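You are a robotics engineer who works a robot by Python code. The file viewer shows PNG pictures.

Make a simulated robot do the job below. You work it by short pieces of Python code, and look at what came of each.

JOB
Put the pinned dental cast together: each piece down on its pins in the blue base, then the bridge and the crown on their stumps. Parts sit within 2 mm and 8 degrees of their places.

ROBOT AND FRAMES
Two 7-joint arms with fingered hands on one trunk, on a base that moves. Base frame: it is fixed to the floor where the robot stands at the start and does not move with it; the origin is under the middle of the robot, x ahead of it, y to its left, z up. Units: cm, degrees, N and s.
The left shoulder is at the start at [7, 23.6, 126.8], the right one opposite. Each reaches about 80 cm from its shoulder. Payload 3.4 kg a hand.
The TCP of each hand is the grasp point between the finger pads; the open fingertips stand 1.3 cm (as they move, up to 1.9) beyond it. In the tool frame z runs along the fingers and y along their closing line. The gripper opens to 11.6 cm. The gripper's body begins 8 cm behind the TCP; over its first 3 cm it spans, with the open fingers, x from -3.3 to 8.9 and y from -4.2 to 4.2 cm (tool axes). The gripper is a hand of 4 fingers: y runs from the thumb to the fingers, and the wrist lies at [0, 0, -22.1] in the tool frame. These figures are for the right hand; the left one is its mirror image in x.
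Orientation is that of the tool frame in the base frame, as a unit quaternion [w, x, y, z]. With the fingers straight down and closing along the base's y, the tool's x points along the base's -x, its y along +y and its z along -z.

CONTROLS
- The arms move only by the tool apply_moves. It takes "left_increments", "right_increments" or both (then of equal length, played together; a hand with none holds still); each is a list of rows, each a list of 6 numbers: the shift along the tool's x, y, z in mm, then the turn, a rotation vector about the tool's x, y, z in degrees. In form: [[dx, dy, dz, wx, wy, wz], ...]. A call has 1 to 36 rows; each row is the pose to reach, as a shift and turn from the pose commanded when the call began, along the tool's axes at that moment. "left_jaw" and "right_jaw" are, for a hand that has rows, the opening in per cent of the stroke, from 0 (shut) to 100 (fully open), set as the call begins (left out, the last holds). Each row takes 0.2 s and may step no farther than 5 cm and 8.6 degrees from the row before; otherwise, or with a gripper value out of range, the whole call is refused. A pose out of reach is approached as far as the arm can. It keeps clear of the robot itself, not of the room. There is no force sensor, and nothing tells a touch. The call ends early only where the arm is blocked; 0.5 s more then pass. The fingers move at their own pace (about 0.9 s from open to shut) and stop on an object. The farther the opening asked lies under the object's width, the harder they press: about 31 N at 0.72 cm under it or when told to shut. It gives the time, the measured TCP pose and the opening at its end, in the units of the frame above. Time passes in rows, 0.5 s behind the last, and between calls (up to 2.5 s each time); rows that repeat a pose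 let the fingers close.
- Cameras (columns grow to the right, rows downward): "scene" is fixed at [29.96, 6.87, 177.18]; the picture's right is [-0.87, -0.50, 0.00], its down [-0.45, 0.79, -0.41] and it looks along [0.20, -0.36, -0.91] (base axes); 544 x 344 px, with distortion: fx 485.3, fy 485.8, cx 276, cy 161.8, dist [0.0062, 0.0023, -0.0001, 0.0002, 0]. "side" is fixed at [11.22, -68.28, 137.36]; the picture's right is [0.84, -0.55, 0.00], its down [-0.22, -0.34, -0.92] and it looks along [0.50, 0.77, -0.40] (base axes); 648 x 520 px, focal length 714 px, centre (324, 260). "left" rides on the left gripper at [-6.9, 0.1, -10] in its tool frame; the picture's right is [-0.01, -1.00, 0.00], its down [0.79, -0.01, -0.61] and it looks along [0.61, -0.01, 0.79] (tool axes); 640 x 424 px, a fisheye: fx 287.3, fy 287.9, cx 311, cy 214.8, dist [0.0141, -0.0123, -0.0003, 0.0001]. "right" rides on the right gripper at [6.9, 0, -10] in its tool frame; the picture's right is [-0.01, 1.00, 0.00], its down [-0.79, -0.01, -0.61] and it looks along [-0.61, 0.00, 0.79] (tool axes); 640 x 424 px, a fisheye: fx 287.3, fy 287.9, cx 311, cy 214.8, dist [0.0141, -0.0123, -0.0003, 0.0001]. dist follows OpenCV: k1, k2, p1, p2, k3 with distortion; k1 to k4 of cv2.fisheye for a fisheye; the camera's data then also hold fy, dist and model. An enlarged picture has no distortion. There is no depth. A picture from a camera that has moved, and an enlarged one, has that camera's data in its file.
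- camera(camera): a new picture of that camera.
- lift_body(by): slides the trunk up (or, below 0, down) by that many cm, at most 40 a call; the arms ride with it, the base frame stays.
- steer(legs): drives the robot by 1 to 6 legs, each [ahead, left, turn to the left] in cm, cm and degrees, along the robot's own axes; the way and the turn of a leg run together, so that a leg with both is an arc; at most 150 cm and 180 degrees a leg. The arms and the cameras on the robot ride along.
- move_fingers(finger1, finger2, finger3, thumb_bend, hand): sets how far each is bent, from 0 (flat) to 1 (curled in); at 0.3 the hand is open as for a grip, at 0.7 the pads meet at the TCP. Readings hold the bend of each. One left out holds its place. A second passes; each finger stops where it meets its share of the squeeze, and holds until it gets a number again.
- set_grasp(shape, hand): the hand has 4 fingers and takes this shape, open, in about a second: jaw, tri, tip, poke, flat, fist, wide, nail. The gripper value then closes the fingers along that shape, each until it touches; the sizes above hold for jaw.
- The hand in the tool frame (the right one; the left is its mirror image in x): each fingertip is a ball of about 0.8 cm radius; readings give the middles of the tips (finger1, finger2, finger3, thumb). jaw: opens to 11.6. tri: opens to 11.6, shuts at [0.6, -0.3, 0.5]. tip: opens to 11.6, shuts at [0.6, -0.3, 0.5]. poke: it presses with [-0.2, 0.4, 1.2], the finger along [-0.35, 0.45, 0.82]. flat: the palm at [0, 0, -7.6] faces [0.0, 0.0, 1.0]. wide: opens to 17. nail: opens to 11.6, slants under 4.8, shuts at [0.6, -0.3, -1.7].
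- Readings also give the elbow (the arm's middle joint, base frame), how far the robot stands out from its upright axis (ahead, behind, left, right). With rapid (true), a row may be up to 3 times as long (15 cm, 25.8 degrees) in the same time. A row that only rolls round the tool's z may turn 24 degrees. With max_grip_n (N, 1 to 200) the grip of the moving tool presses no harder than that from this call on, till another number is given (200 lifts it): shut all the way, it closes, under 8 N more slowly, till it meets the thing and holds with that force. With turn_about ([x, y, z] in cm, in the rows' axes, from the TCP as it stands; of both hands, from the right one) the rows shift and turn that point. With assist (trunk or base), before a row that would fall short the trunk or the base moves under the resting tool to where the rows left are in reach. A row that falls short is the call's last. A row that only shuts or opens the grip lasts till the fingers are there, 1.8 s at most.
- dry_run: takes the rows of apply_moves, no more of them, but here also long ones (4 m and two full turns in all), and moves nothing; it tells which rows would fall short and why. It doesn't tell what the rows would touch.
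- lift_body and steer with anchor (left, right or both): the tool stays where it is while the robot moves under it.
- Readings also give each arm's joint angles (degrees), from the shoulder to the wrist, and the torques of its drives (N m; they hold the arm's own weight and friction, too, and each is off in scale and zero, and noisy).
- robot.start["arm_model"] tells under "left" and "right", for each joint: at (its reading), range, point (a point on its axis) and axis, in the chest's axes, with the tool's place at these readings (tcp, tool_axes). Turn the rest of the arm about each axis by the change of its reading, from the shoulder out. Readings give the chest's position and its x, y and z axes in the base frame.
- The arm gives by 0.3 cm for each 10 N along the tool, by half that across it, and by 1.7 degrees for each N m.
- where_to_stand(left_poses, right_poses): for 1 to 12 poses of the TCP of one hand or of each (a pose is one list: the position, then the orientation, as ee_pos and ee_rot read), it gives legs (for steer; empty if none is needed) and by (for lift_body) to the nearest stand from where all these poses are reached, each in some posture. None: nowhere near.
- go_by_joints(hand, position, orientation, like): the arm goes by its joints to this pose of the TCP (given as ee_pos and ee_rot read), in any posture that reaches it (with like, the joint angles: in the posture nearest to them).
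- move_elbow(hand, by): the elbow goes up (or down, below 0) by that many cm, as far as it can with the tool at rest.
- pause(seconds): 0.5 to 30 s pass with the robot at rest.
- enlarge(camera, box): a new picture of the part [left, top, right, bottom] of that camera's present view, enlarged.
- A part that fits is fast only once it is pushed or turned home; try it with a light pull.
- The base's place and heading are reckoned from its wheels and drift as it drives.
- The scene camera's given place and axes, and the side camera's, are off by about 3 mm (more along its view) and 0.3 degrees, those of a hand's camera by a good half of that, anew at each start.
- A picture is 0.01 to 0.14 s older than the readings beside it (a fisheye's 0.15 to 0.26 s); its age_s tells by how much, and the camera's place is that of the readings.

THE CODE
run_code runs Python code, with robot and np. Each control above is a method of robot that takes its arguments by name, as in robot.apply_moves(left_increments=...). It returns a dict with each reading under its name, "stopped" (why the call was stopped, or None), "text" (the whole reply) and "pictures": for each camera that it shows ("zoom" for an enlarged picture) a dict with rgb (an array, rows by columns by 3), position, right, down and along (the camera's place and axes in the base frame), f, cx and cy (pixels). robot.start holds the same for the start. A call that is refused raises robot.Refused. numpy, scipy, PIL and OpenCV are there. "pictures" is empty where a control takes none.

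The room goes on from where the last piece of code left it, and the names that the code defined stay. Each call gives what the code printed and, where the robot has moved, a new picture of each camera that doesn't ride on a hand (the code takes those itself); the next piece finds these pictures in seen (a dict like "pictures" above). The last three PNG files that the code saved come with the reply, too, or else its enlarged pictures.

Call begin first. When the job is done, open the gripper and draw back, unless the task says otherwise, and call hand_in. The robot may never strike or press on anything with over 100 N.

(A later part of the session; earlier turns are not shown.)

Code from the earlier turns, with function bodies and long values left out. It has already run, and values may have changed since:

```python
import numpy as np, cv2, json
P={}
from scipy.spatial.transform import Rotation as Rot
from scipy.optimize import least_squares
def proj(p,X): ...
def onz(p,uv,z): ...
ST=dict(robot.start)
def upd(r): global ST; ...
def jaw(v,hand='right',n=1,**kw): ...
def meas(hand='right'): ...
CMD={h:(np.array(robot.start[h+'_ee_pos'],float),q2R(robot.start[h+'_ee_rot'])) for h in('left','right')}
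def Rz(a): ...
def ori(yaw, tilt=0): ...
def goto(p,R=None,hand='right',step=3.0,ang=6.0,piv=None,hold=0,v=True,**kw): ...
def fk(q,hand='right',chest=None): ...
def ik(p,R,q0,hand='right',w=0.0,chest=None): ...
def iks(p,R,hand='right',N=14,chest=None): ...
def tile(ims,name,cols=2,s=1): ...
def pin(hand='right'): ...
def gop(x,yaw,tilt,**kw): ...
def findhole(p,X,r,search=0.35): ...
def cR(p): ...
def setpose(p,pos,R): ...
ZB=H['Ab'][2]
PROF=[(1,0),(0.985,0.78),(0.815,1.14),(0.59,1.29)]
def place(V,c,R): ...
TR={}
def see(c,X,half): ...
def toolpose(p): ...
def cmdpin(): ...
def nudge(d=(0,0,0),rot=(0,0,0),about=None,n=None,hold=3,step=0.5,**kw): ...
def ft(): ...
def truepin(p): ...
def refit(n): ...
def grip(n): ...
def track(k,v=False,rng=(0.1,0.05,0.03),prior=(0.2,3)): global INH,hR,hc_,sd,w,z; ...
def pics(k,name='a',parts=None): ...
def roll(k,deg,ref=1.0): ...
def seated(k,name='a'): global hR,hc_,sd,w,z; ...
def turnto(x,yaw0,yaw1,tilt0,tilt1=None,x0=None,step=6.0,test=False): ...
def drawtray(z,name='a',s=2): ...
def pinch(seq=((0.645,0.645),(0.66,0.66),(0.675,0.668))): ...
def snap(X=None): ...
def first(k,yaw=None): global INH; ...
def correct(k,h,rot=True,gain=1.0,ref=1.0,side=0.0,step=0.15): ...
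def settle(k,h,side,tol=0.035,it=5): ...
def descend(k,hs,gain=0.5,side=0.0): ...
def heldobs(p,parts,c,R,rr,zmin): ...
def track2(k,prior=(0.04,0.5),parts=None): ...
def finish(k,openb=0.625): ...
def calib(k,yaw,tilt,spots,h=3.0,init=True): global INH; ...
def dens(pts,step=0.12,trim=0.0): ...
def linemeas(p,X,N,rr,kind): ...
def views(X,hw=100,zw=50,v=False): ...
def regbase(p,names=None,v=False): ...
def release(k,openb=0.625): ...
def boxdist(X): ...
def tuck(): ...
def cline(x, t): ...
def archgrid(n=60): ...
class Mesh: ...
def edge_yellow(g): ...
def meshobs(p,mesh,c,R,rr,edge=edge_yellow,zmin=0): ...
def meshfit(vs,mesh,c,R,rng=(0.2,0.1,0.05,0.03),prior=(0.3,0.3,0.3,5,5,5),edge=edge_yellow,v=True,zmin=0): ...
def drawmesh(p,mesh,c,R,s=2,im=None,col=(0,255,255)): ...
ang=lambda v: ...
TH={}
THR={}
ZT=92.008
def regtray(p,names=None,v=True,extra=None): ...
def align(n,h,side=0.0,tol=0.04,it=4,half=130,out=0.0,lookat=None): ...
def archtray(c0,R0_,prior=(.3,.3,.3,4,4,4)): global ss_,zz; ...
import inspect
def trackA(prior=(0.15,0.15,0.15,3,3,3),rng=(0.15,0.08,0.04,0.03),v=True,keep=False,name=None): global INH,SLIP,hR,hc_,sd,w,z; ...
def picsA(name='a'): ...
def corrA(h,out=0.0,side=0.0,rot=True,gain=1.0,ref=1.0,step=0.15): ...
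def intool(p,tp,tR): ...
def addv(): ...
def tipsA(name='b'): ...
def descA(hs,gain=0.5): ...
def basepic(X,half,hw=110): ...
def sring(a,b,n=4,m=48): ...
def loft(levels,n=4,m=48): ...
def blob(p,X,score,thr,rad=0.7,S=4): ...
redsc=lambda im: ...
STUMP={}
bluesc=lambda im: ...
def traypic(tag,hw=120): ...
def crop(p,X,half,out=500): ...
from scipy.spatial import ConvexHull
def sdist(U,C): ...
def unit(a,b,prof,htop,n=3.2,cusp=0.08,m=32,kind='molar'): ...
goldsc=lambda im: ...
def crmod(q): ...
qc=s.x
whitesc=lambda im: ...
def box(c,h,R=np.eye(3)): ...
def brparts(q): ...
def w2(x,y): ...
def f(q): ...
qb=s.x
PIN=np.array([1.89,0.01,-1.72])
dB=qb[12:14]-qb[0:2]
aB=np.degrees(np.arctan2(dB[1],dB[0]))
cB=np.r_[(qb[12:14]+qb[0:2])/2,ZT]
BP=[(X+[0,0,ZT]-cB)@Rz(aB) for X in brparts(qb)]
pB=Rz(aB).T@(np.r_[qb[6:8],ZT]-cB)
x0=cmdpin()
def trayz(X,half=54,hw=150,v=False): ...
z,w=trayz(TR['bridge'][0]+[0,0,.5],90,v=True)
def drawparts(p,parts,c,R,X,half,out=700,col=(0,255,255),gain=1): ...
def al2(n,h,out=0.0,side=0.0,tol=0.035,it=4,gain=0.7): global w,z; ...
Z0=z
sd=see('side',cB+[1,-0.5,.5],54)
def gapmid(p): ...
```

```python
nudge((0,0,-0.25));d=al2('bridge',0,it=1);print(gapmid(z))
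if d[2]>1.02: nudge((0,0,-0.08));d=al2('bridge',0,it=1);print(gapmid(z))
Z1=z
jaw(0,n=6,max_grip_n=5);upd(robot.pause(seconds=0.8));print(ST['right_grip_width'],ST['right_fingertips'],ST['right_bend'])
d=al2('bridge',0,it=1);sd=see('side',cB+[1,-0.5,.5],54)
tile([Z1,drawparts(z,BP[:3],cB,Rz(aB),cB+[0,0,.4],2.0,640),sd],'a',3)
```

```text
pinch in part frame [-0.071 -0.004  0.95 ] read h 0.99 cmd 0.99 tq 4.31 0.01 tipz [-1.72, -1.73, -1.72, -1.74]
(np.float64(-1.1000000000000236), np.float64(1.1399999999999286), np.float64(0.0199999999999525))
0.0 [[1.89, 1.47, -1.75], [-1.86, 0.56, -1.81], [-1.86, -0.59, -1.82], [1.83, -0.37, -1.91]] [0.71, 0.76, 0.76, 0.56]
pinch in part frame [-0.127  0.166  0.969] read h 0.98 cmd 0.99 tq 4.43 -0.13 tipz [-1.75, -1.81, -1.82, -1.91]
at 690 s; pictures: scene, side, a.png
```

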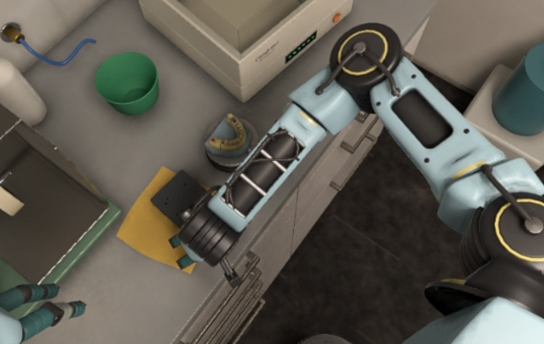

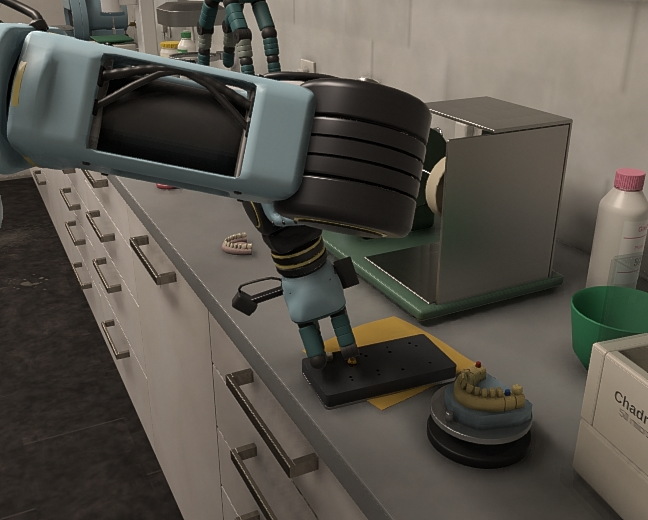

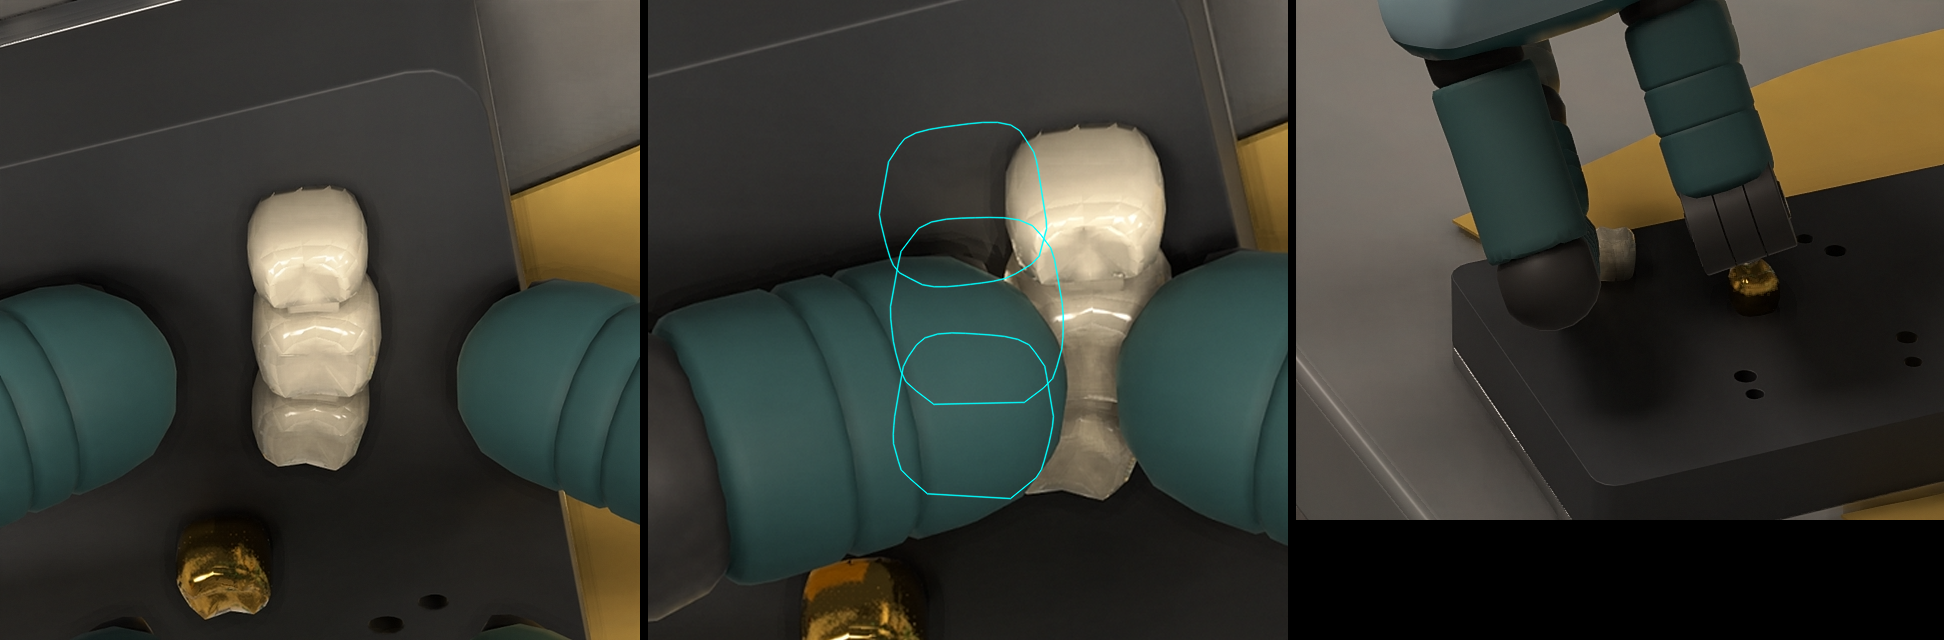

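```python
def edge_white(g):
    # inside: warm white; outside: anything darker or of another hue
    y=(g[...,0]-g[...,2])/(g.sum(-1)+15);n=len(g)
    dg=np.linalg.norm(g[4:]-g[:-4],axis=1)/np.sqrt(g[2:-2].sum(1)+30);i=np.argmax(dg)
    if i==0 or i==len(dg)-1 or dg[i]<0.6: return None
    gi,go=g[max(0,i-3)],g[min(n-1,i+8)]
    yi=(gi[0]-gi[2])/(gi.sum()+15)
    if not(0.03<yi<0.14): return None
    if (go[1]-go[0])/(go.sum()+10)>0.045 and (go[2]-go[1])<2 and go[0]<0.7*go[1]: return None   # a finger
    if (gi[1]-gi[0])>0: return None
    return i+2
def partsil(p,parts,c,R,step=5):
    Us=[proj(p,place(X,c,R)) for X in parts];out=[];ppc=p['f']/((c-p['position'])@p['along'])
    Hs=[ConvexHull(U) for U in Us]
    for j,(X,U,h) in enumerate(zip(parts,Us,Hs)):
        v=h.vertices
        for a_,b_ in zip(v,np.roll(v,-1)):
            e=U[b_]-U[a_];L=np.linalg.norm(e);n=np.array([e[1],-e[0]])/max(L,1e-9);m=int(L/(0.04*ppc)+np.random.RandomState(a_).rand())
            for t in (np.arange(m)+.5)/max(m,1):
                u=U[a_]+t*e
                if all((Hs[k].equations[:,:2]@u+Hs[k].equations[:,2]).max()>0.03*ppc for k in range(len(parts)) if k!=j): out.append((X[a_]+t*(X[b_]-X[a_]),u,n))
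    return [np.array(a) for a in zip(*out)]+[ppc]
class Parts:
    def __init__(s,parts): s.parts=parts
    def sil(s,p,c,R): return partsil(p,s.parts,c,R)
BM=Parts(BP[:3])
c2,R2=meshfit([z,sd],BM,cB+Rz(aB)@[0,0.72,0],Rz(aB),(0.15,0.08,0.04,0.03),(0.3,0.3,0.01,0.5,0.5,5),edge=edge_white)
print(Rz(aB).T@(c2-cB),np.degrees(Rot.from_matrix(Rz(aB).T@R2).as_rotvec()))
tp,tR=toolpose(z);INH=(tR.T@(c2-tp),tR.T@R2);Z2=z
ims=[drawparts(z,BP[:3],c2,R2,c2+[0,0,.4],2.0,640)]
nudge((0,0,0.45),step=0.1);d=al2('bridge',0,it=1);sd=see('side',cB+[1,-0.5,.5],54);print(ST['right_fingertips'])
tp,tR=toolpose(z);c3,R3=tp+tR@INH[0],tR@INH[1]
ims+=[drawparts(z,BP[:3],c3,R3,c3+[0,0,.4],2.0,640),drawparts(sd,BP[:3],c3,R3,c3+[0,0,.4],2.0,640,gain=1.6)]
tile(ims,'a',3)
```

```text
meshfit [(80, -0.001, 0.011), (57, -0.007, 0.014)]
[ 0.049  0.623 -0.019] [ 0.04   0.257 -5.011]
pinch in part frame [-0.19   0.122  1.396] read h 1.41 cmd 1.44 tq 4.72 -0.11 tipz [-1.72, -1.72, -1.79, -1.73]
[[1.93, 1.25, -1.72], [-1.94, 0.6, -1.72], [-1.87, -0.57, -1.79], [1.93, -0.33, -1.73]]
at 692 s; pictures: scene, side, a.png
```

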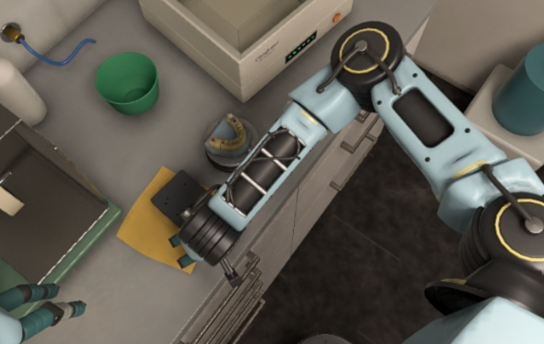

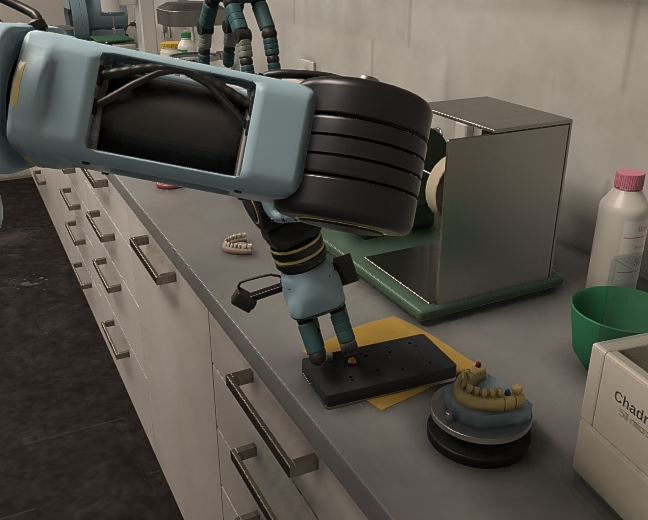

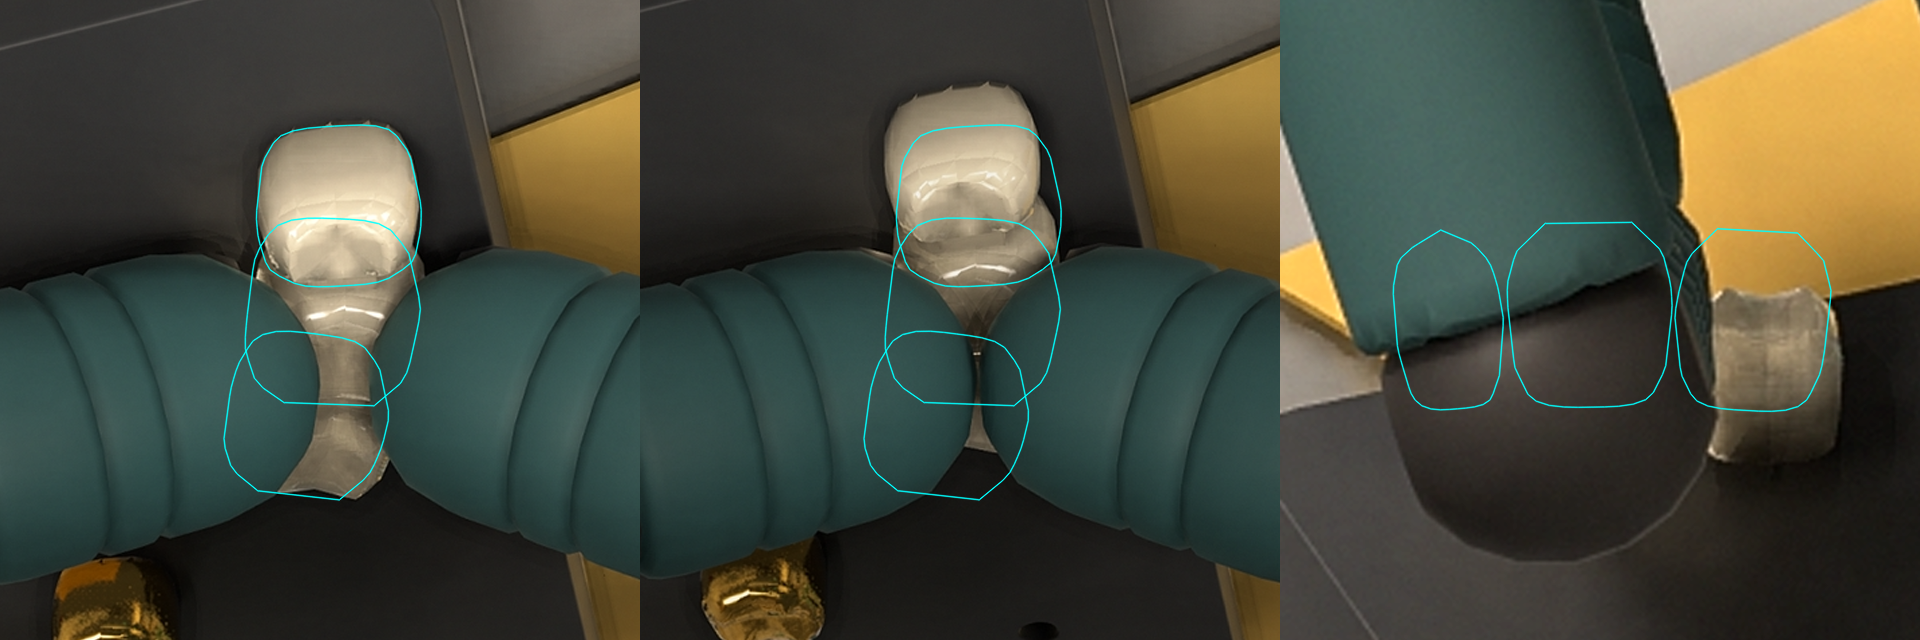

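```python
Z3=z;SD3=sd
nudge((0,0,0.3),step=0.1);d=al2('bridge',0,it=1);sd=see('side',cB+[1,-0.5,.5],54);print(ST['right_fingertips'])
tile([crop(Z3,c2+[0,0,.8],2,600)[0],crop(z,c2+[0,0,1.1],2,600)[0],np.clip(crop(SD3,c2+[0,0,.4],2,600)[0]*1.6,0,255).astype(np.uint8),np.clip(crop(sd,c2+[0,0,.4],2,600)[0]*1.6,0,255).astype(np.uint8)],'a',2)
```

```text
pinch in part frame [-0.092  0.116  1.685] read h 1.67 cmd 1.74 tq 4.82 -0.11 tipz [-1.87, -1.62, -1.79, -1.89]
[[1.86, 1.11, -1.87], [-1.89, 0.52, -1.62], [-1.87, -0.57, -1.79], [1.88, -0.23, -1.89]]
at 695 s; pictures: scene, side, a.png
```

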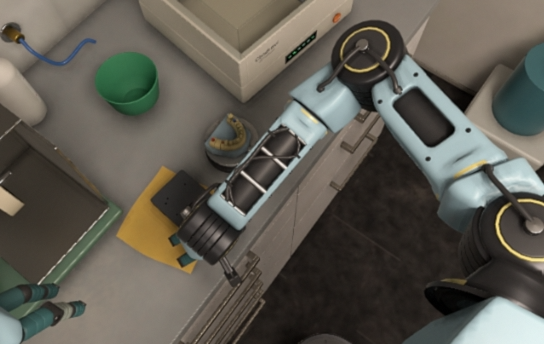

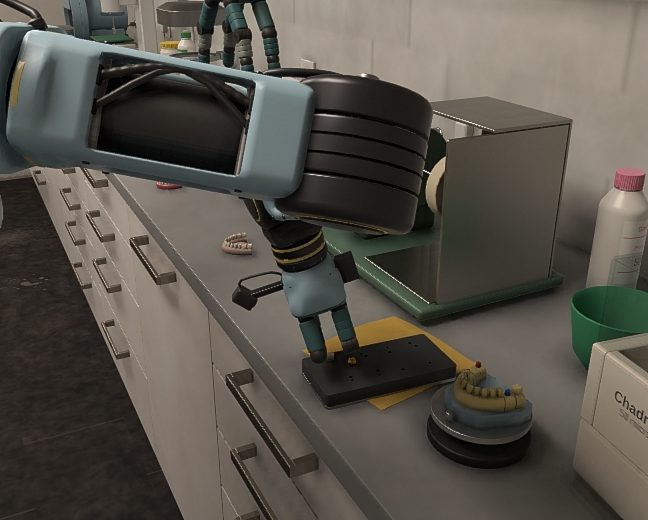

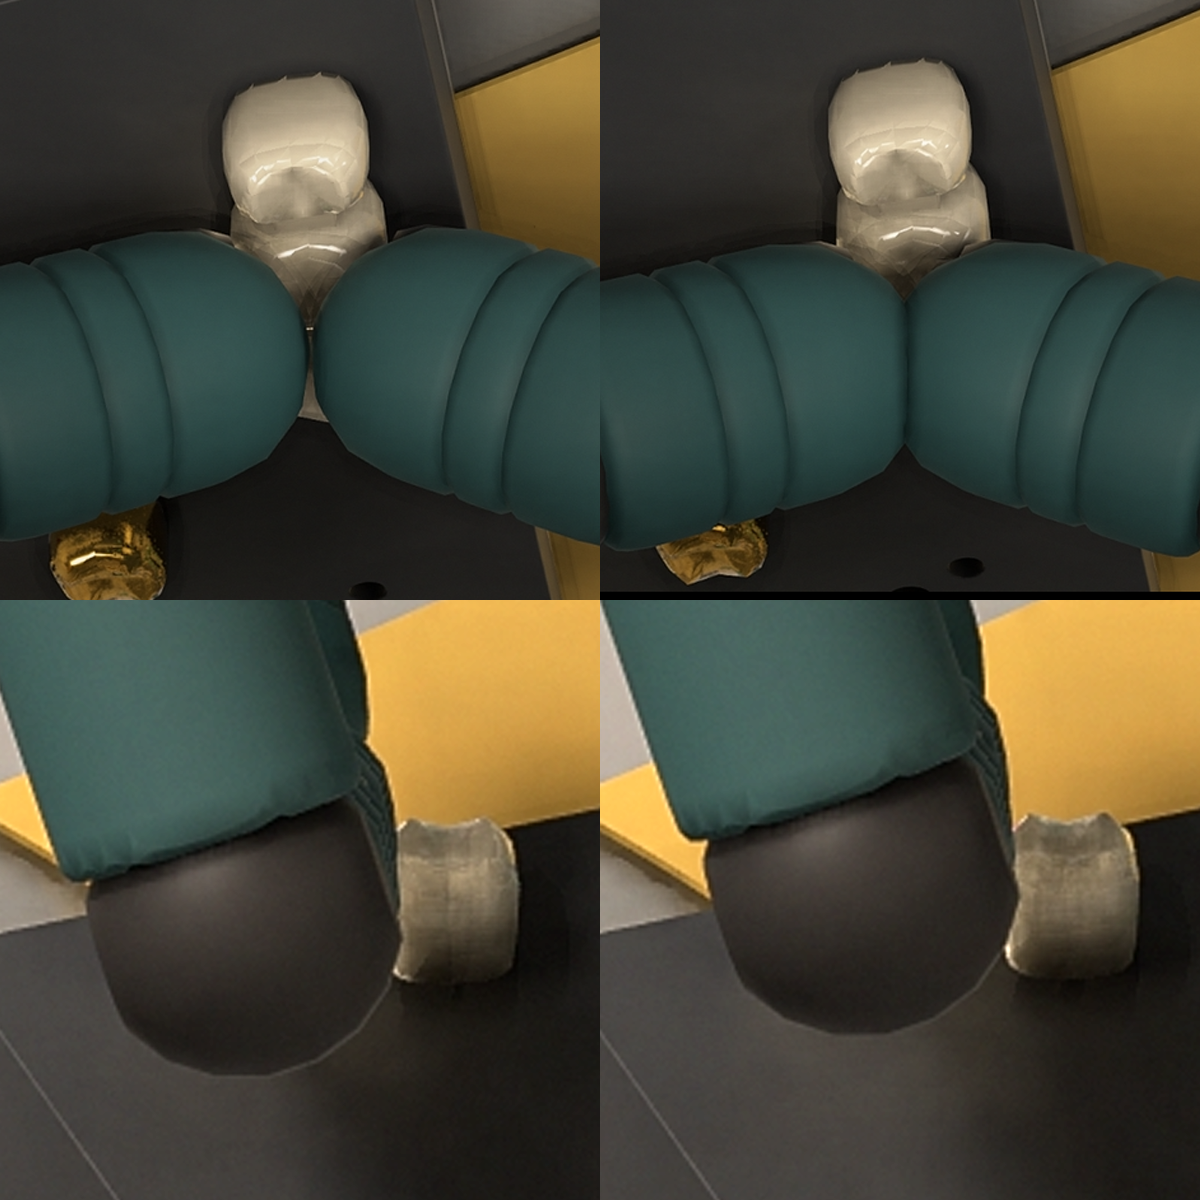

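```python
jaw(19,n=5,max_grip_n=5);nudge((0,0,1.5),step=0.3);upd(robot.pause(seconds=0.8))
z,w=trayz(cB+[0,0,.5],80,v=True);sd=see('side',cB+[1,-0.5,.5],54)
c2,R2=meshfit([z,sd],BM,cB+Rz(aB)@[0.03,0.62,0],Rz(aB),(0.15,0.08,0.04,0.03),(0.3,0.3,0.01,0.5,0.5,5),edge=edge_white)
print(Rz(aB).T@(c2-cB),np.degrees(Rot.from_matrix(Rz(aB).T@R2).as_rotvec()))
tile([drawparts(z,BP[:3],c2,R2,c2+[0,0,.4],2.4,640),drawparts(sd,BP[:3],c2,R2,c2+[0,0,.4],2.4,640,gain=1.5)],'a')
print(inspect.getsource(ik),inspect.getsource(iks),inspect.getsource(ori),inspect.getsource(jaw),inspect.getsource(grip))
print([(j['range']) for j in robot.start['arm_model']['right']['joints']] if 'joints' in robot.start['arm_model']['right'] else robot.start['arm_model']['right'])
```

```text
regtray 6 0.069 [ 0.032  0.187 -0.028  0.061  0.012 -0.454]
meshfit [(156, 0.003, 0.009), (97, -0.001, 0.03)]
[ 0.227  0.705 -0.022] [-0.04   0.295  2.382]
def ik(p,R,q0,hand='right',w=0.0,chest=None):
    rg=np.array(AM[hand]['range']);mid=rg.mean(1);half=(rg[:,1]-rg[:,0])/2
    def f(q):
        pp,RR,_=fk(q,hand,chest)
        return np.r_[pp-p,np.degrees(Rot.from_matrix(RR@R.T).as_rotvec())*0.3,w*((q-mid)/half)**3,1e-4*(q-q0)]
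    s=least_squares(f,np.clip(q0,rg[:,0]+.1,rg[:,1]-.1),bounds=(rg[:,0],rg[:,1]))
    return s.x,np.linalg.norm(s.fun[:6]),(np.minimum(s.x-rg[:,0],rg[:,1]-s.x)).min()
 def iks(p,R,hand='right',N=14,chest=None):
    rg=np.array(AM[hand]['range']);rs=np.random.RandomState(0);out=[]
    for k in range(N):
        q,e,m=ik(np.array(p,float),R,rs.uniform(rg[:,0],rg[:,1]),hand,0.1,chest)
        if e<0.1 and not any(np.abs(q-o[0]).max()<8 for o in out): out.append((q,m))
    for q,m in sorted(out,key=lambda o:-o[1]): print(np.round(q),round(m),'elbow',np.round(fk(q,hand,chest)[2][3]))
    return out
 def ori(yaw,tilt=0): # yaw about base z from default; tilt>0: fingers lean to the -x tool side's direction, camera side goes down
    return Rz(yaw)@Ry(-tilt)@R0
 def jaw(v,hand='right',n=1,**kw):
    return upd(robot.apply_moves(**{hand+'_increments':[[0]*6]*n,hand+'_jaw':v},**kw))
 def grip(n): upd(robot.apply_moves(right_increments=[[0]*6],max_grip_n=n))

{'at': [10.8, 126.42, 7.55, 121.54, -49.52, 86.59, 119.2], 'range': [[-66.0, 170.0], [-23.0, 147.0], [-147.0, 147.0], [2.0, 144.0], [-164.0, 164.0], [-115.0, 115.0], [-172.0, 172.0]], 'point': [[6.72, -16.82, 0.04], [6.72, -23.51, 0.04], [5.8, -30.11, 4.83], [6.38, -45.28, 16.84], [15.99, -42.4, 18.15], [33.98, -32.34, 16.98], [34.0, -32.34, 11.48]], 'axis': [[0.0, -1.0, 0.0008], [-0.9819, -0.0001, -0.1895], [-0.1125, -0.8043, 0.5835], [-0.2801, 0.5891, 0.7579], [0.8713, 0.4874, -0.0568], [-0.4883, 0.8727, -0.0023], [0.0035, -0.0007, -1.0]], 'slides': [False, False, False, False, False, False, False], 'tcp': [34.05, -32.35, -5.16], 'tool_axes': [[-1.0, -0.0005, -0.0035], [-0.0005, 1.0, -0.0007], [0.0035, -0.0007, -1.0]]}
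at 699 s; pictures: scene, side, a.png
```

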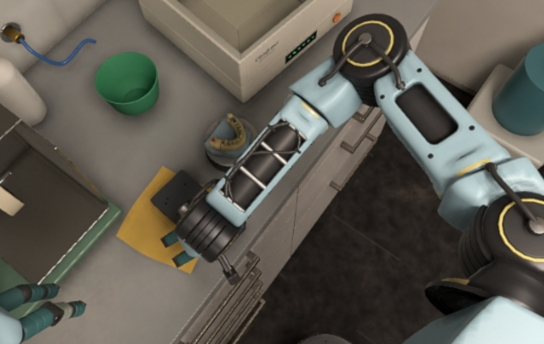

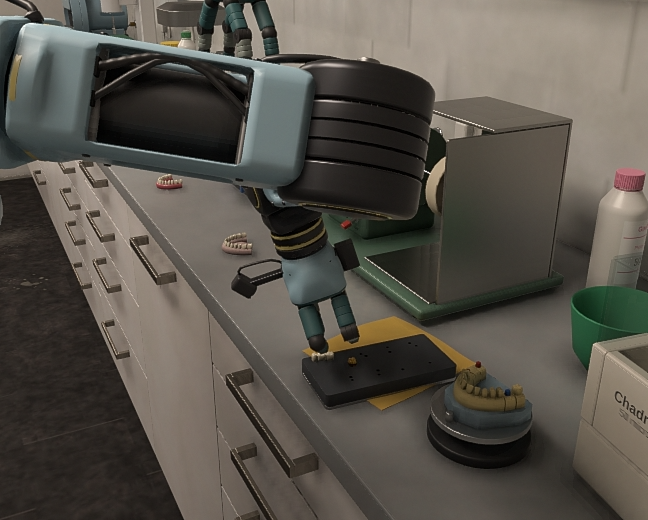

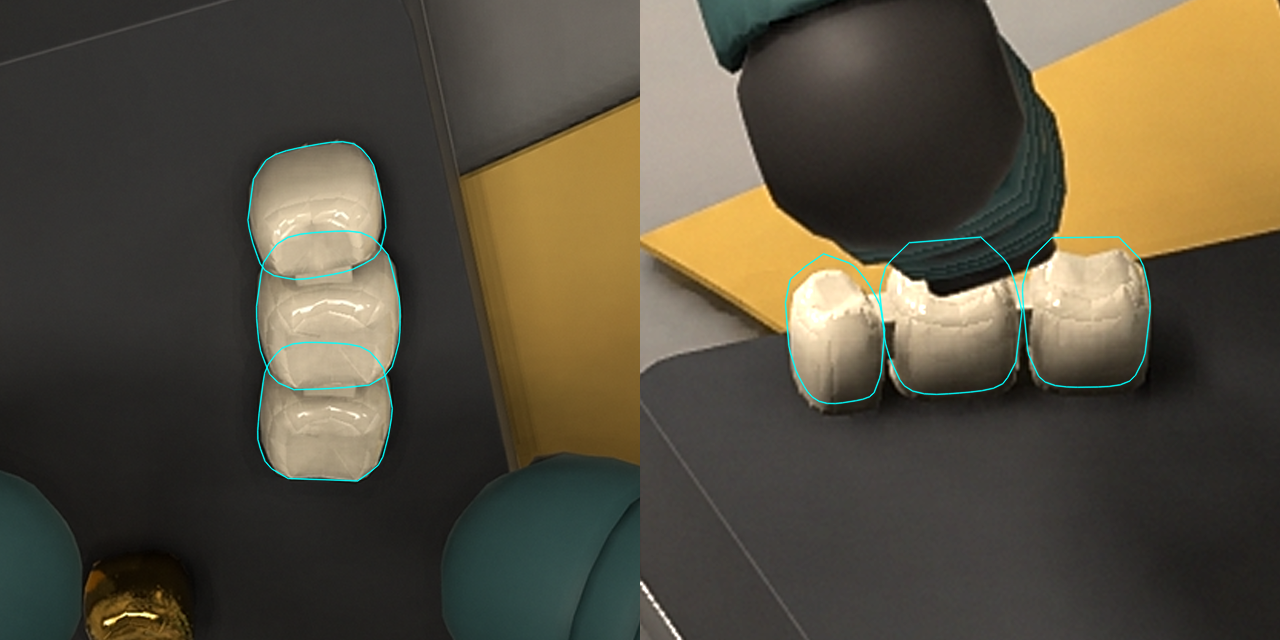

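```python
PIN23=np.array([-1.9,0,0.48])
aS=12.65;cS=np.r_[(STUMP['L5'][:2]+STUMP['L7'][:2])/2,ZB+1.31];cC=np.r_[STUMP['R6'][:2],ZB+1.31];aC=STUMP['R6'][2]+90
print(ST['right_joint angles'],ST['chest'] if 'chest' in ST else [k for k in ST])
for nm,x,a in(('pick',c2+[0,0,.85],-25),('seat',cS+[0,0,.85],aS),('crownpick',np.r_[qc[:2],ZT+.85],qc[2]),('crownseat',cC+[0,0,.85],aC)):
    R=ori(a+180,-60);print(nm,'wrist',x-R@PIN23+R@[0,0,-22.1],'cam',x-R@PIN23+R@[6.9,0,-10]);o=iks(x-R@PIN23,R,N=12)
```

```text
[82.4, 41.5, -108.6, 114.4, 56.2, -75.9, 18.5] ['stopped', 'text', 'time', 'left_ee_pos', 'left_ee_rot', 'left_grip_width', 'left_shape', 'left_bend', 'left_fingertips', 'left_joint angles', 'left_joint torques', 'left_elbow', 'right_ee_pos', 'right_ee_rot', 'right_grip_width', 'right_shape', 'right_bend', 'right_fingertips', 'right_joint angles', 'right_joint torques', 'right_elbow', 'trunk travel left (down, up)', 'robot x, y, heading', 'stands out', 'chest position', 'chest axes', 'pictures']
pick wrist [ 34.433   1.73  105.772] cam [ 47.057  -4.157 105.697]
[-18.   2. -35. 117. -60. -69. 153.] 19 elbow [  9. -15. 103.]
[  74.   24. -124.  117.   12. -107. -134.] 8 elbow [ 40. -24. 121.]
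[  93.    6. -142.  117. -146.   98.   67.] 5 elbow [ 43. -17. 129.]
seat wrist [ 41.257 -27.026 110.321] cam [ 54.848 -23.976 110.247]
[-16.  28.  10. 119.  39. -44.  80.] 25 elbow [ 11. -29. 106.]
[ -17.   30.    9.  119. -141.   42.  -98.] 23 elbow [ 11. -29. 106.]
[  69.   83. -106.  119.  -16.  -25. -171.] 1 elbow [ 20. -42. 127.]
[106. -17. 147. 119. -23. -78. -55.] 0 elbow [ 41.  -9. 135.]
[106. -17. 147. 119. 157.  78. 125.] 0 elbow [ 41.  -9. 135.]
crownpick wrist [ 35.655  -4.092 105.793] cam [ 49.065  -7.859 105.719]
[-20.   6. -25. 121. -46. -56. 140.] 23 elbow [  8. -17. 103.]
[  64.   42. -115.  121.   -7.  -94. -152.] 20 elbow [ 35. -32. 119.]
[  94.   19. -146.  121. -164.   91.   59.] 0 elbow [ 42. -23. 129.]
crownseat wrist [ 41.548 -21.862 110.321] cam [ 54.657 -26.57  110.247]
[-13.  12.   7. 122.  -8. -53. 114.] 22 elbow [ 12. -21. 103.]
[  64.   76. -101.  122.   -5.  -62. -164.] 8 elbow [ 23. -41. 125.]
at 699 s; pictures: none, as the robot has not moved
```

```python
nudge((-1,0,5),step=0.8);upd(robot.pause(seconds=0.8))
sdn=see('side',np.array([56.5,-10.5,ZT]),54);sdb=see('side',cB+[1.5,-0.8,.3],54)
def holes2d(p,names):
    o={}
    for n in names:
        uv=proj(p,TH[n])
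        if uv.min()>12 and uv[1]<p['rgb'].shape[0]-12 and uv[0]<p['rgb'].shape[1]-12:
            u,ok,qq=findhole(p,TH[n],THR[n],0.35)
            if ok: o[n]=onz(p,u,ZT)
    return o
new=holes2d(sdn,TH);old=holes2d(P['cr_sd'],TH)
for n in TH: print(n,TH[n],new[n]-TH[n] if n in new else None,old[n]-TH[n] if n in old else None)
tile([sdn,sdb,P['cr_sd']],'a',3)
```

```text
redbig0 [62.553 -8.967 92.008] [-0.049 -0.05   0.   ] None
redbig1 [62.818 -9.931 92.008] [-0.036 -0.042  0.   ] None
blue0 [59.137 -9.257 92.008] [-0.038 -0.09   0.   ] [ 0.008 -0.005  0.   ]
blue1 [59.569 -8.218 92.008] [-0.053 -0.088  0.   ] [ 0.005 -0.006  0.   ]
blank0 [56.141 -8.392 92.008] [-0.052 -0.126  0.   ] [ 0.004 -0.004  0.   ]
blank1 [55.899 -7.67  92.008] [-0.058 -0.131  0.   ] [ 0.005 -0.005  0.   ]
tooth0 [ 55.362 -11.764  92.008] [-0.016 -0.138  0.   ] [ 0.003 -0.004  0.   ]
tooth1 [ 54.925 -12.531  92.008] [-0.006 -0.14   0.   ] [ 0.003 -0.     0.   ]
redsm0 [ 51.916 -11.137  92.008] [-0.02  -0.181  0.   ] [ 0.006 -0.002  0.   ]
redsm1 [ 51.702 -11.741  92.008] [-0.012 -0.181  0.   ] [0.007 0.001 0.   ]
at 702 s; pictures: scene, side, a.png
```

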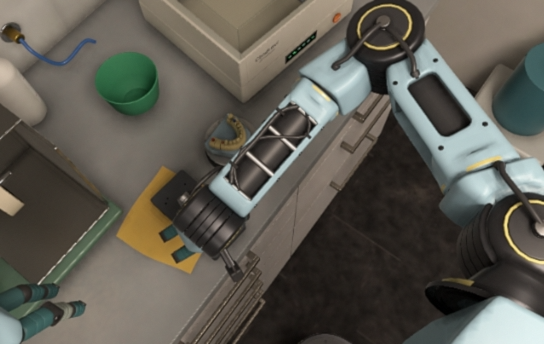

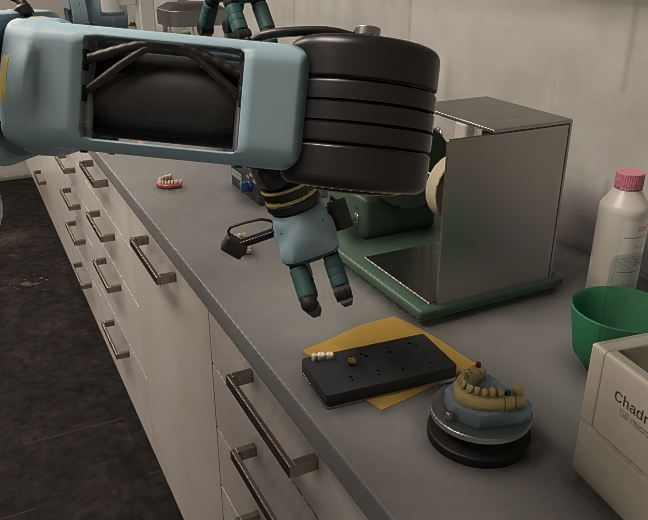

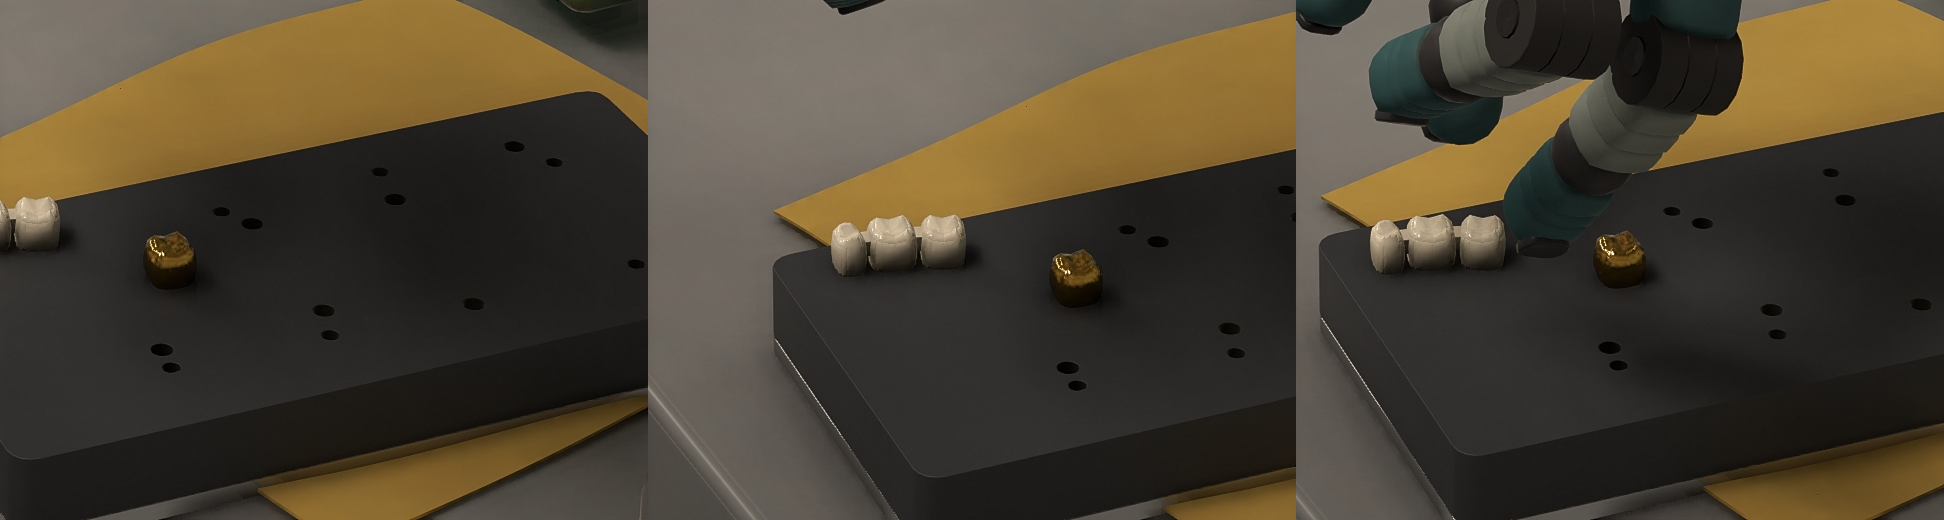

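```python
A_=np.array([TH[n] for n in new]);B_=np.array([new[n]-[0.005,-0.004,0] for n in new])
s=least_squares(lambda q:((A_-A_.mean(0))@Rz(q[2]).T+A_.mean(0)+[q[0],q[1],0]-B_).ravel(),[0,0,0]);qT=s.x;print(qT,s.fun.std())
TT=lambda X:(np.array(X)-A_.mean(0))@Rz(qT[2]).T+A_.mean(0)+[qT[0],qT[1],0]
for n in TH: TH[n]=TT(TH[n])
cK=TT(np.r_[qc[:2],ZT]);aK=qc[2]+qT[2];KP=[crmod(qc)]
upd(robot.pause(seconds=0.5));z,w=trayz(cB+[0,0,.5],54,v=True)
c2,R2=meshfit([z,sdb],BM,TT(c2)*[1,1,0]+[0,0,ZT],Rz(aB+2),(0.15,0.08,0.04,0.03),(0.3,0.3,0.003,0.1,0.1,5),edge=edge_white)
cB2=c2;aB2=np.degrees(np.arctan2(R2[1,0],R2[0,0]));print(cB2,aB2,cK,aK)
tile([drawparts(z,BP[:3],c2,R2,c2+[0,0,.4],2.4,640),drawparts(sdb,BP[:3],c2,R2,c2+[0,0,.4],2.4,640,gain=1.5)],'a')
upd(robot.set_grasp(shape='jaw',hand='right'));jaw(30,n=4,max_grip_n=8)
gop([46,-12,108],aB,18,step=2.0)
def quat(R): q=Rot.from_matrix(R).as_quat();return [float(q[3]),float(q[0]),float(q[1]),float(q[2])]
R=ori(180-10,-62);p=np.array([50,-12,108.])-R@PIN23;o=iks(p,R,N=10)
q,e,m=ik(p,R,np.array([-18,10,-15,119,-30,-55,125.]));print(q,e,m)
try:
    r=upd(robot.go_by_joints(hand='right',position=p.tolist(),orientation=quat(R),like=q.tolist()));CMD['right']=(p,R);print(r['text'][:300],ST['right_joint angles'],ST['right_elbow'],meas()[0]-p)
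except robot.Refused as e: print('refused',e)
```

```text
[-0.039 -0.113  0.694] 0.0019528237807326218
regtray 9 0.039 [ 0.021 -0.074 -0.002 -0.127  0.067  0.075]
meshfit [(174, 0.004, 0.008), (193, 0.005, 0.014)]
[51.208 -6.288 92.005] -23.789336794859445 [53.518 -9.278 92.008] -14.993953388362886
right at [ 48.09 -12.95 106.86] err [ 0.014  0.106 -0.088] [ 0.316  0.065 -0.16 ] q [94.9, 61.4, -98.5, 135.5, 70.9, -88.7, 11.8]
[-29.119 -23.    -23.4   144.    -46.367 -55.661  98.019] 3.003917318922115 2.842170943040401e-14
refused it found no way there; nothing moved
at 707 s; pictures: scene, side, a.png
```

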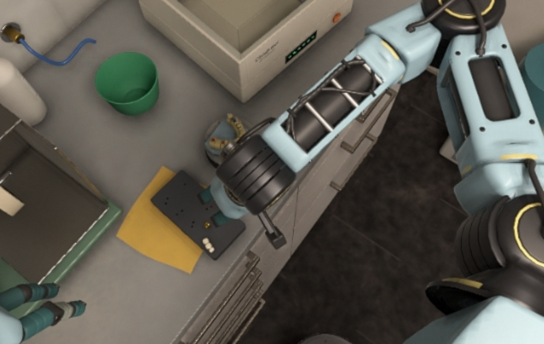

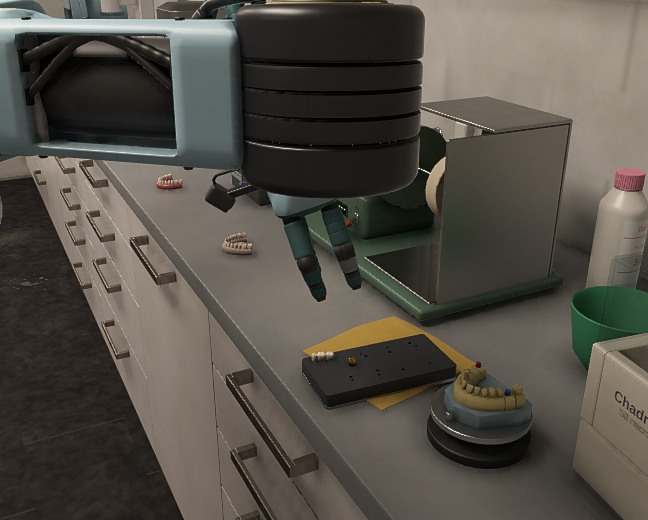

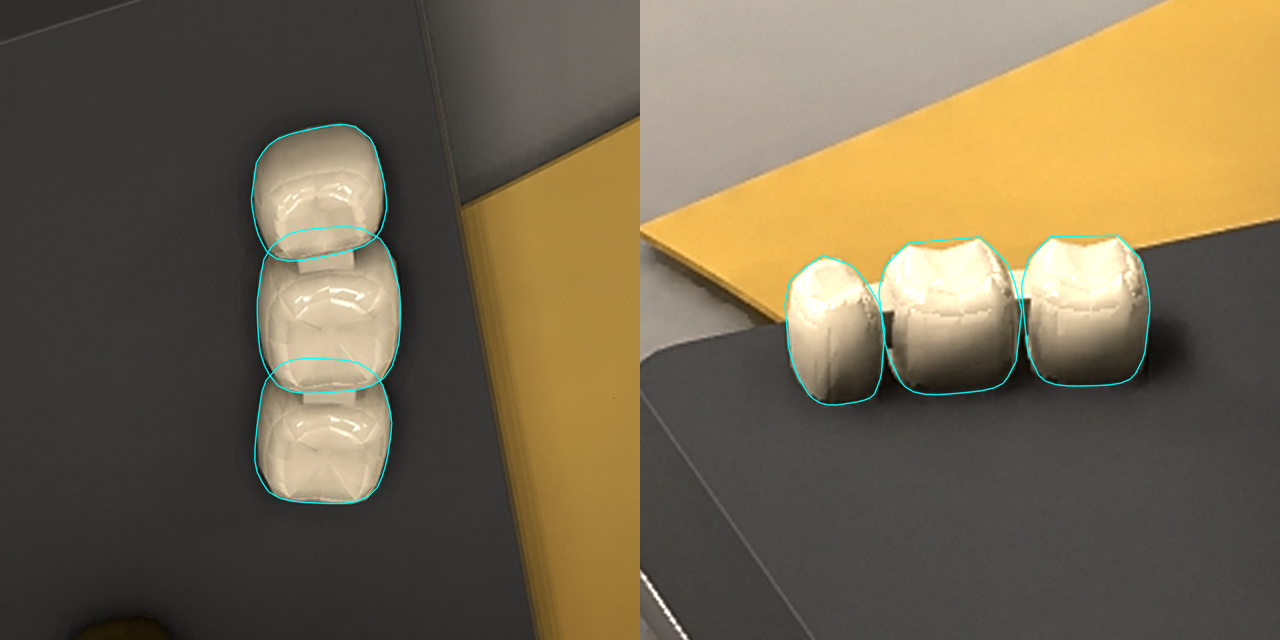

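```python
print(ST['trunk travel left (down, up)'],ST['chest position'],ST['chest axes'],ST['stands out'])
ch=np.array(ST['chest position'])
for dz in(0,6,12):
    print('trunk',dz)
    for fam,q0_ in(('down',[-18,2,-35,117,-60,-69,153.]),('out',[64,30,-120,117,5,-100,-140.])):
        q=np.array(q0_)
        for nm,x,a in(('pick',cB2+[0,0,.85],aB2),('up',np.r_[cB2[:2],100],aB2),('over',cS+[0,0,3.5],aS),('seat',cS+[0,0,.85],aS),('crownseat',cC+[0,0,.85],aC),('crownpick',cK+[0,0,.85],aK)):
            R=ori(a+180,-62);q,e,m=ik(x-R@PIN23-[0,0,dz],R,q,w=0.1);print('  ',fam,nm,q.round(),round(e,2),round(m),'elbow',(fk(q,'right',None)[2][3]+[0,0,dz]).round())
```

```text
[-80.4, 13.6] [8.47, 8.11, 129.62] [[1.0, -0.0006, -0.0028], [0.0006, 1.0, 0.0004], [0.0028, -0.0004, 1.0]] [55.3, 26.3, 41.6, 52.6]
trunk 0
   down pick [-19.   3. -35. 117. -62. -66. 154.] 0.0 18 elbow [  8. -15. 103.]
   down up [-16.   2. -37. 128. -59. -75. 142.] 0.0 16 elbow [ 10. -15. 103.]
   down over [-16.  26.  12. 122.  40. -47.  78.] 0.0 22 elbow [ 11. -28. 105.]
   down seat [-17.  25.  11. 119.  40. -42.  76.] 0.0 25 elbow [ 11. -27. 105.]
   down crownseat [-14.  10.   7. 121. -10. -50. 114.] 0.0 23 elbow [ 11. -21. 103.]
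   down crownpick [-22.   5. -24. 121. -49. -52. 141.] 0.0 23 elbow [  7. -17. 103.]
   out pick [  67.   27. -119.  117.    2. -109. -141.] 0.0 6 elbow [ 38. -26. 118.]
   out up [ 103.   11. -137.  128.   37. -102. -117.] 0.0 10 elbow [ 42. -19. 133.]
   out over [  80.   86. -115.  122.  -15.  -25. -172.] 0.0 0 elbow [ 19. -43. 128.]
   out seat [  63.   83. -101.  119.  -23.  -26. -165.] 0.0 7 elbow [ 20. -42. 126.]
   out crownseat [  61.   76. -100.  121.   -8.  -63. -162.] 0.0 10 elbow [ 23. -41. 125.]
   out crownpick [  61.   42. -113.  121.  -11.  -94. -153.] 0.0 19 elbow [ 34. -32. 118.]
trunk 6
   down pick [-20.   2. -32. 106. -67. -59. 164.] 0.0 8 elbow [  8. -15. 109.]
   down up [-19.   3. -35. 119. -61. -67. 152.] 0.0 20 elbow [  8. -15. 109.]
   down over [-18.  26.   8. 113.  41. -35.  75.] 0.0 31 elbow [ 10. -28. 112.]
   down seat [-18.  26.   5. 109.  42. -31.  72.] 0.0 35 elbow [ 10. -28. 112.]
   down crownseat [-15.   7.   7. 112. -14. -38. 116.] 0.0 30 elbow [ 11. -19. 109.]
   down crownpick [-23.   2. -21. 110. -56. -42. 150.] 0.0 22 elbow [  7. -15. 109.]
   out pick [  45.   29. -105.  106.  -15. -101. -150.] 0.0 14 elbow [ 33. -26. 117.]
   out up [  74.   24. -124.  119.   10. -109. -135.] 0.0 6 elbow [ 40. -25. 127.]
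   out over [  58.   79. -102.  113.  -34.  -27. -156.] 0.0 16 elbow [ 22. -42. 131.]
   out seat [  53.   76. -100.  109.  -40.  -28. -150.] 0.0 22 elbow [ 22. -41. 130.]
   out crownseat [  54.   69. -101.  112.  -16.  -62. -154.] 0.0 18 elbow [ 25. -40. 128.]
   out crownpick [  49.   40. -108.  110.  -19.  -88. -152.] 0.0 20 elbow [ 32. -31. 120.]
trunk 12
   down pick [-24. -15. -17.  92. -87. -39. 172.] 0.03 0 elbow [  7.  -8. 117.]
   down up [-20.   2. -33. 108. -66. -60. 162.] 0.0 10 elbow [  8. -15. 115.]
   down over [-17.  31.  -1. 103.  43. -22.  75.] 0.0 41 elbow [ 11. -29. 118.]
   down seat [-16.  30.  -3.  97.  47. -18.  70.] 0.0 47 elbow [ 12. -29. 118.]
   down crownseat [-14.   4.   8. 100. -19. -27. 118.] 0.0 27 elbow [ 11. -18. 114.]
   down crownpick [-21.  -1. -19.  96. -68. -35. 163.] 0.0 9 elbow [  8. -14. 115.]
   out pick [  35.   26. -100.   92.  -23.  -93. -149.] 0.0 22 elbow [ 30. -25. 120.]
   out up [  48.   30. -106.  108.  -14. -103. -150.] 0.0 12 elbow [ 33. -27. 124.]
   out over [  47.   71.  -97.  103.  -48.  -29. -144.] 0.0 28 elbow [ 23. -40. 134.]
   out seat [  41.   67.  -93.   97.  -54.  -29. -139.] 0.0 33 elbow [ 24. -40. 132.]
   out crownseat [  47.   61.  -99.  100.  -23.  -60. -147.] 0.0 25 elbow [ 26. -38. 131.]
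   out crownpick [  40.   35. -104.   96.  -26.  -82. -149.] 0.0 23 elbow [ 30. -29. 123.]
at 707 s; pictures: none, as the robot has not moved
```

```python
upd(robot.lift_body(by=10));CMD['right']=meas('right');CMD['left']=meas('left');print(ST['chest position'],meas()[0],meas('left')[0])
R=ori(172,-62);p=np.array([55,-12,113.])-R@PIN23
q,e,m=ik(p,R,np.array([-16,8,-10,125,-20,-65,120.]),w=0.1);print(q,e,m)
qn=np.array(ST['right_joint angles'])
for t in np.linspace(0,1,11):
    pp,RR,pts=fk(qn+(q-qn)*t);print(round(t,1),pp.round(),'wrist',pts[5].round(),'elbow',pts[3].round())
```

```text
[8.44, 7.94, 139.66] [ 48.22 -13.02 116.88] [ 53.83  17.9  133.1 ]
[-16.047  10.73  -17.566 138.031 -24.248 -64.361 119.583] 0.000652518010703869 5.96908356894258
0.0 [ 48. -13. 117.] wrist [ 42. -10. 138.] elbow [ 31. -38. 141.]
0.1 [ 49.  -8. 116.] wrist [ 41.  -7. 137.] elbow [ 33. -37. 138.]
0.2 [ 50.  -3. 116.] wrist [ 40.  -5. 136.] elbow [ 34. -35. 135.]
0.3 [ 50.   2. 117.] wrist [ 39.  -3. 135.] elbow [ 34. -33. 131.]
0.4 [ 51.   6. 118.] wrist [ 38.  -2. 134.] elbow [ 33. -32. 127.]
0.5 [ 51.   8. 120.] wrist [ 37.  -2. 134.] elbow [ 32. -30. 123.]
0.6 [ 53.   9. 122.] wrist [ 37.  -2. 133.] elbow [ 29. -28. 119.]
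0.7 [ 55.   6. 123.] wrist [ 37.  -3. 132.] elbow [ 25. -26. 116.]
0.8 [ 57.   2. 122.] wrist [ 37.  -5. 131.] elbow [ 20. -24. 114.]
0.9 [ 57.  -5. 119.] wrist [ 37.  -7. 128.] elbow [ 15. -22. 113.]
1.0 [ 55. -12. 115.] wrist [ 36.  -9. 125.] elbow [ 10. -20. 113.]
at 709 s; pictures: scene, side
```

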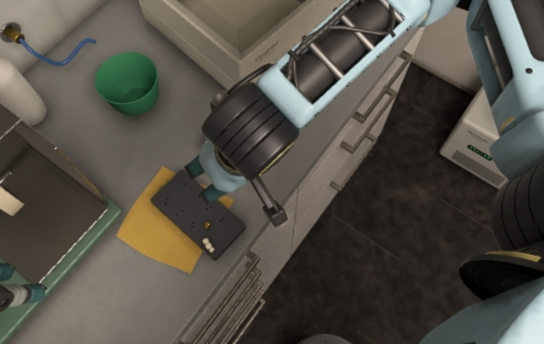

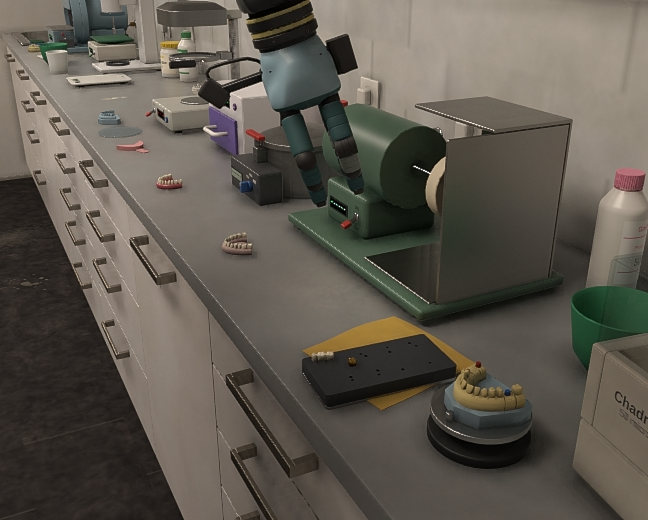

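```python
goto(meas('left')[0]+[-3,12,0],hand='left',step=2.0)
try:
    r=upd(robot.go_by_joints(hand='right',position=p.tolist(),orientation=quat(R),like=q.tolist()));CMD['right']=(p,R);print(r['text'][:200],ST['right_joint angles'],ST['right_elbow'],meas()[0]-p,ST['chest position'])
except robot.Refused as e: print('refused',e)
```

```text
left at [ 50.68  29.95 133.24] err [-0.15  0.05  0.14] [-0.115 -0.     0.   ] q [111.8, 54.9, -87.3, 108.0, -71.3, 105.4, -34.1]
time: 715.7
left_ee_pos: [50.66, 29.97, 133.25]
left_ee_rot: [-0.001, 0.0, 1.0, 0.0]
left_grip_width: 11.59
left_shape: jaw
left_bend: [0.3, 0.3, 0.3, 0.3]
left_fingertips: [[-1.92, 6.58, 0.46], [1.89 [-16.4, 11.0, -17.5, 138.3, -24.0, -64.3, 119.5] [10.24, -19.76, 113.09] [-0.034  0.145  0.057] [8.41, 8.1, 139.81]
at 716 s; pictures: scene, side
```

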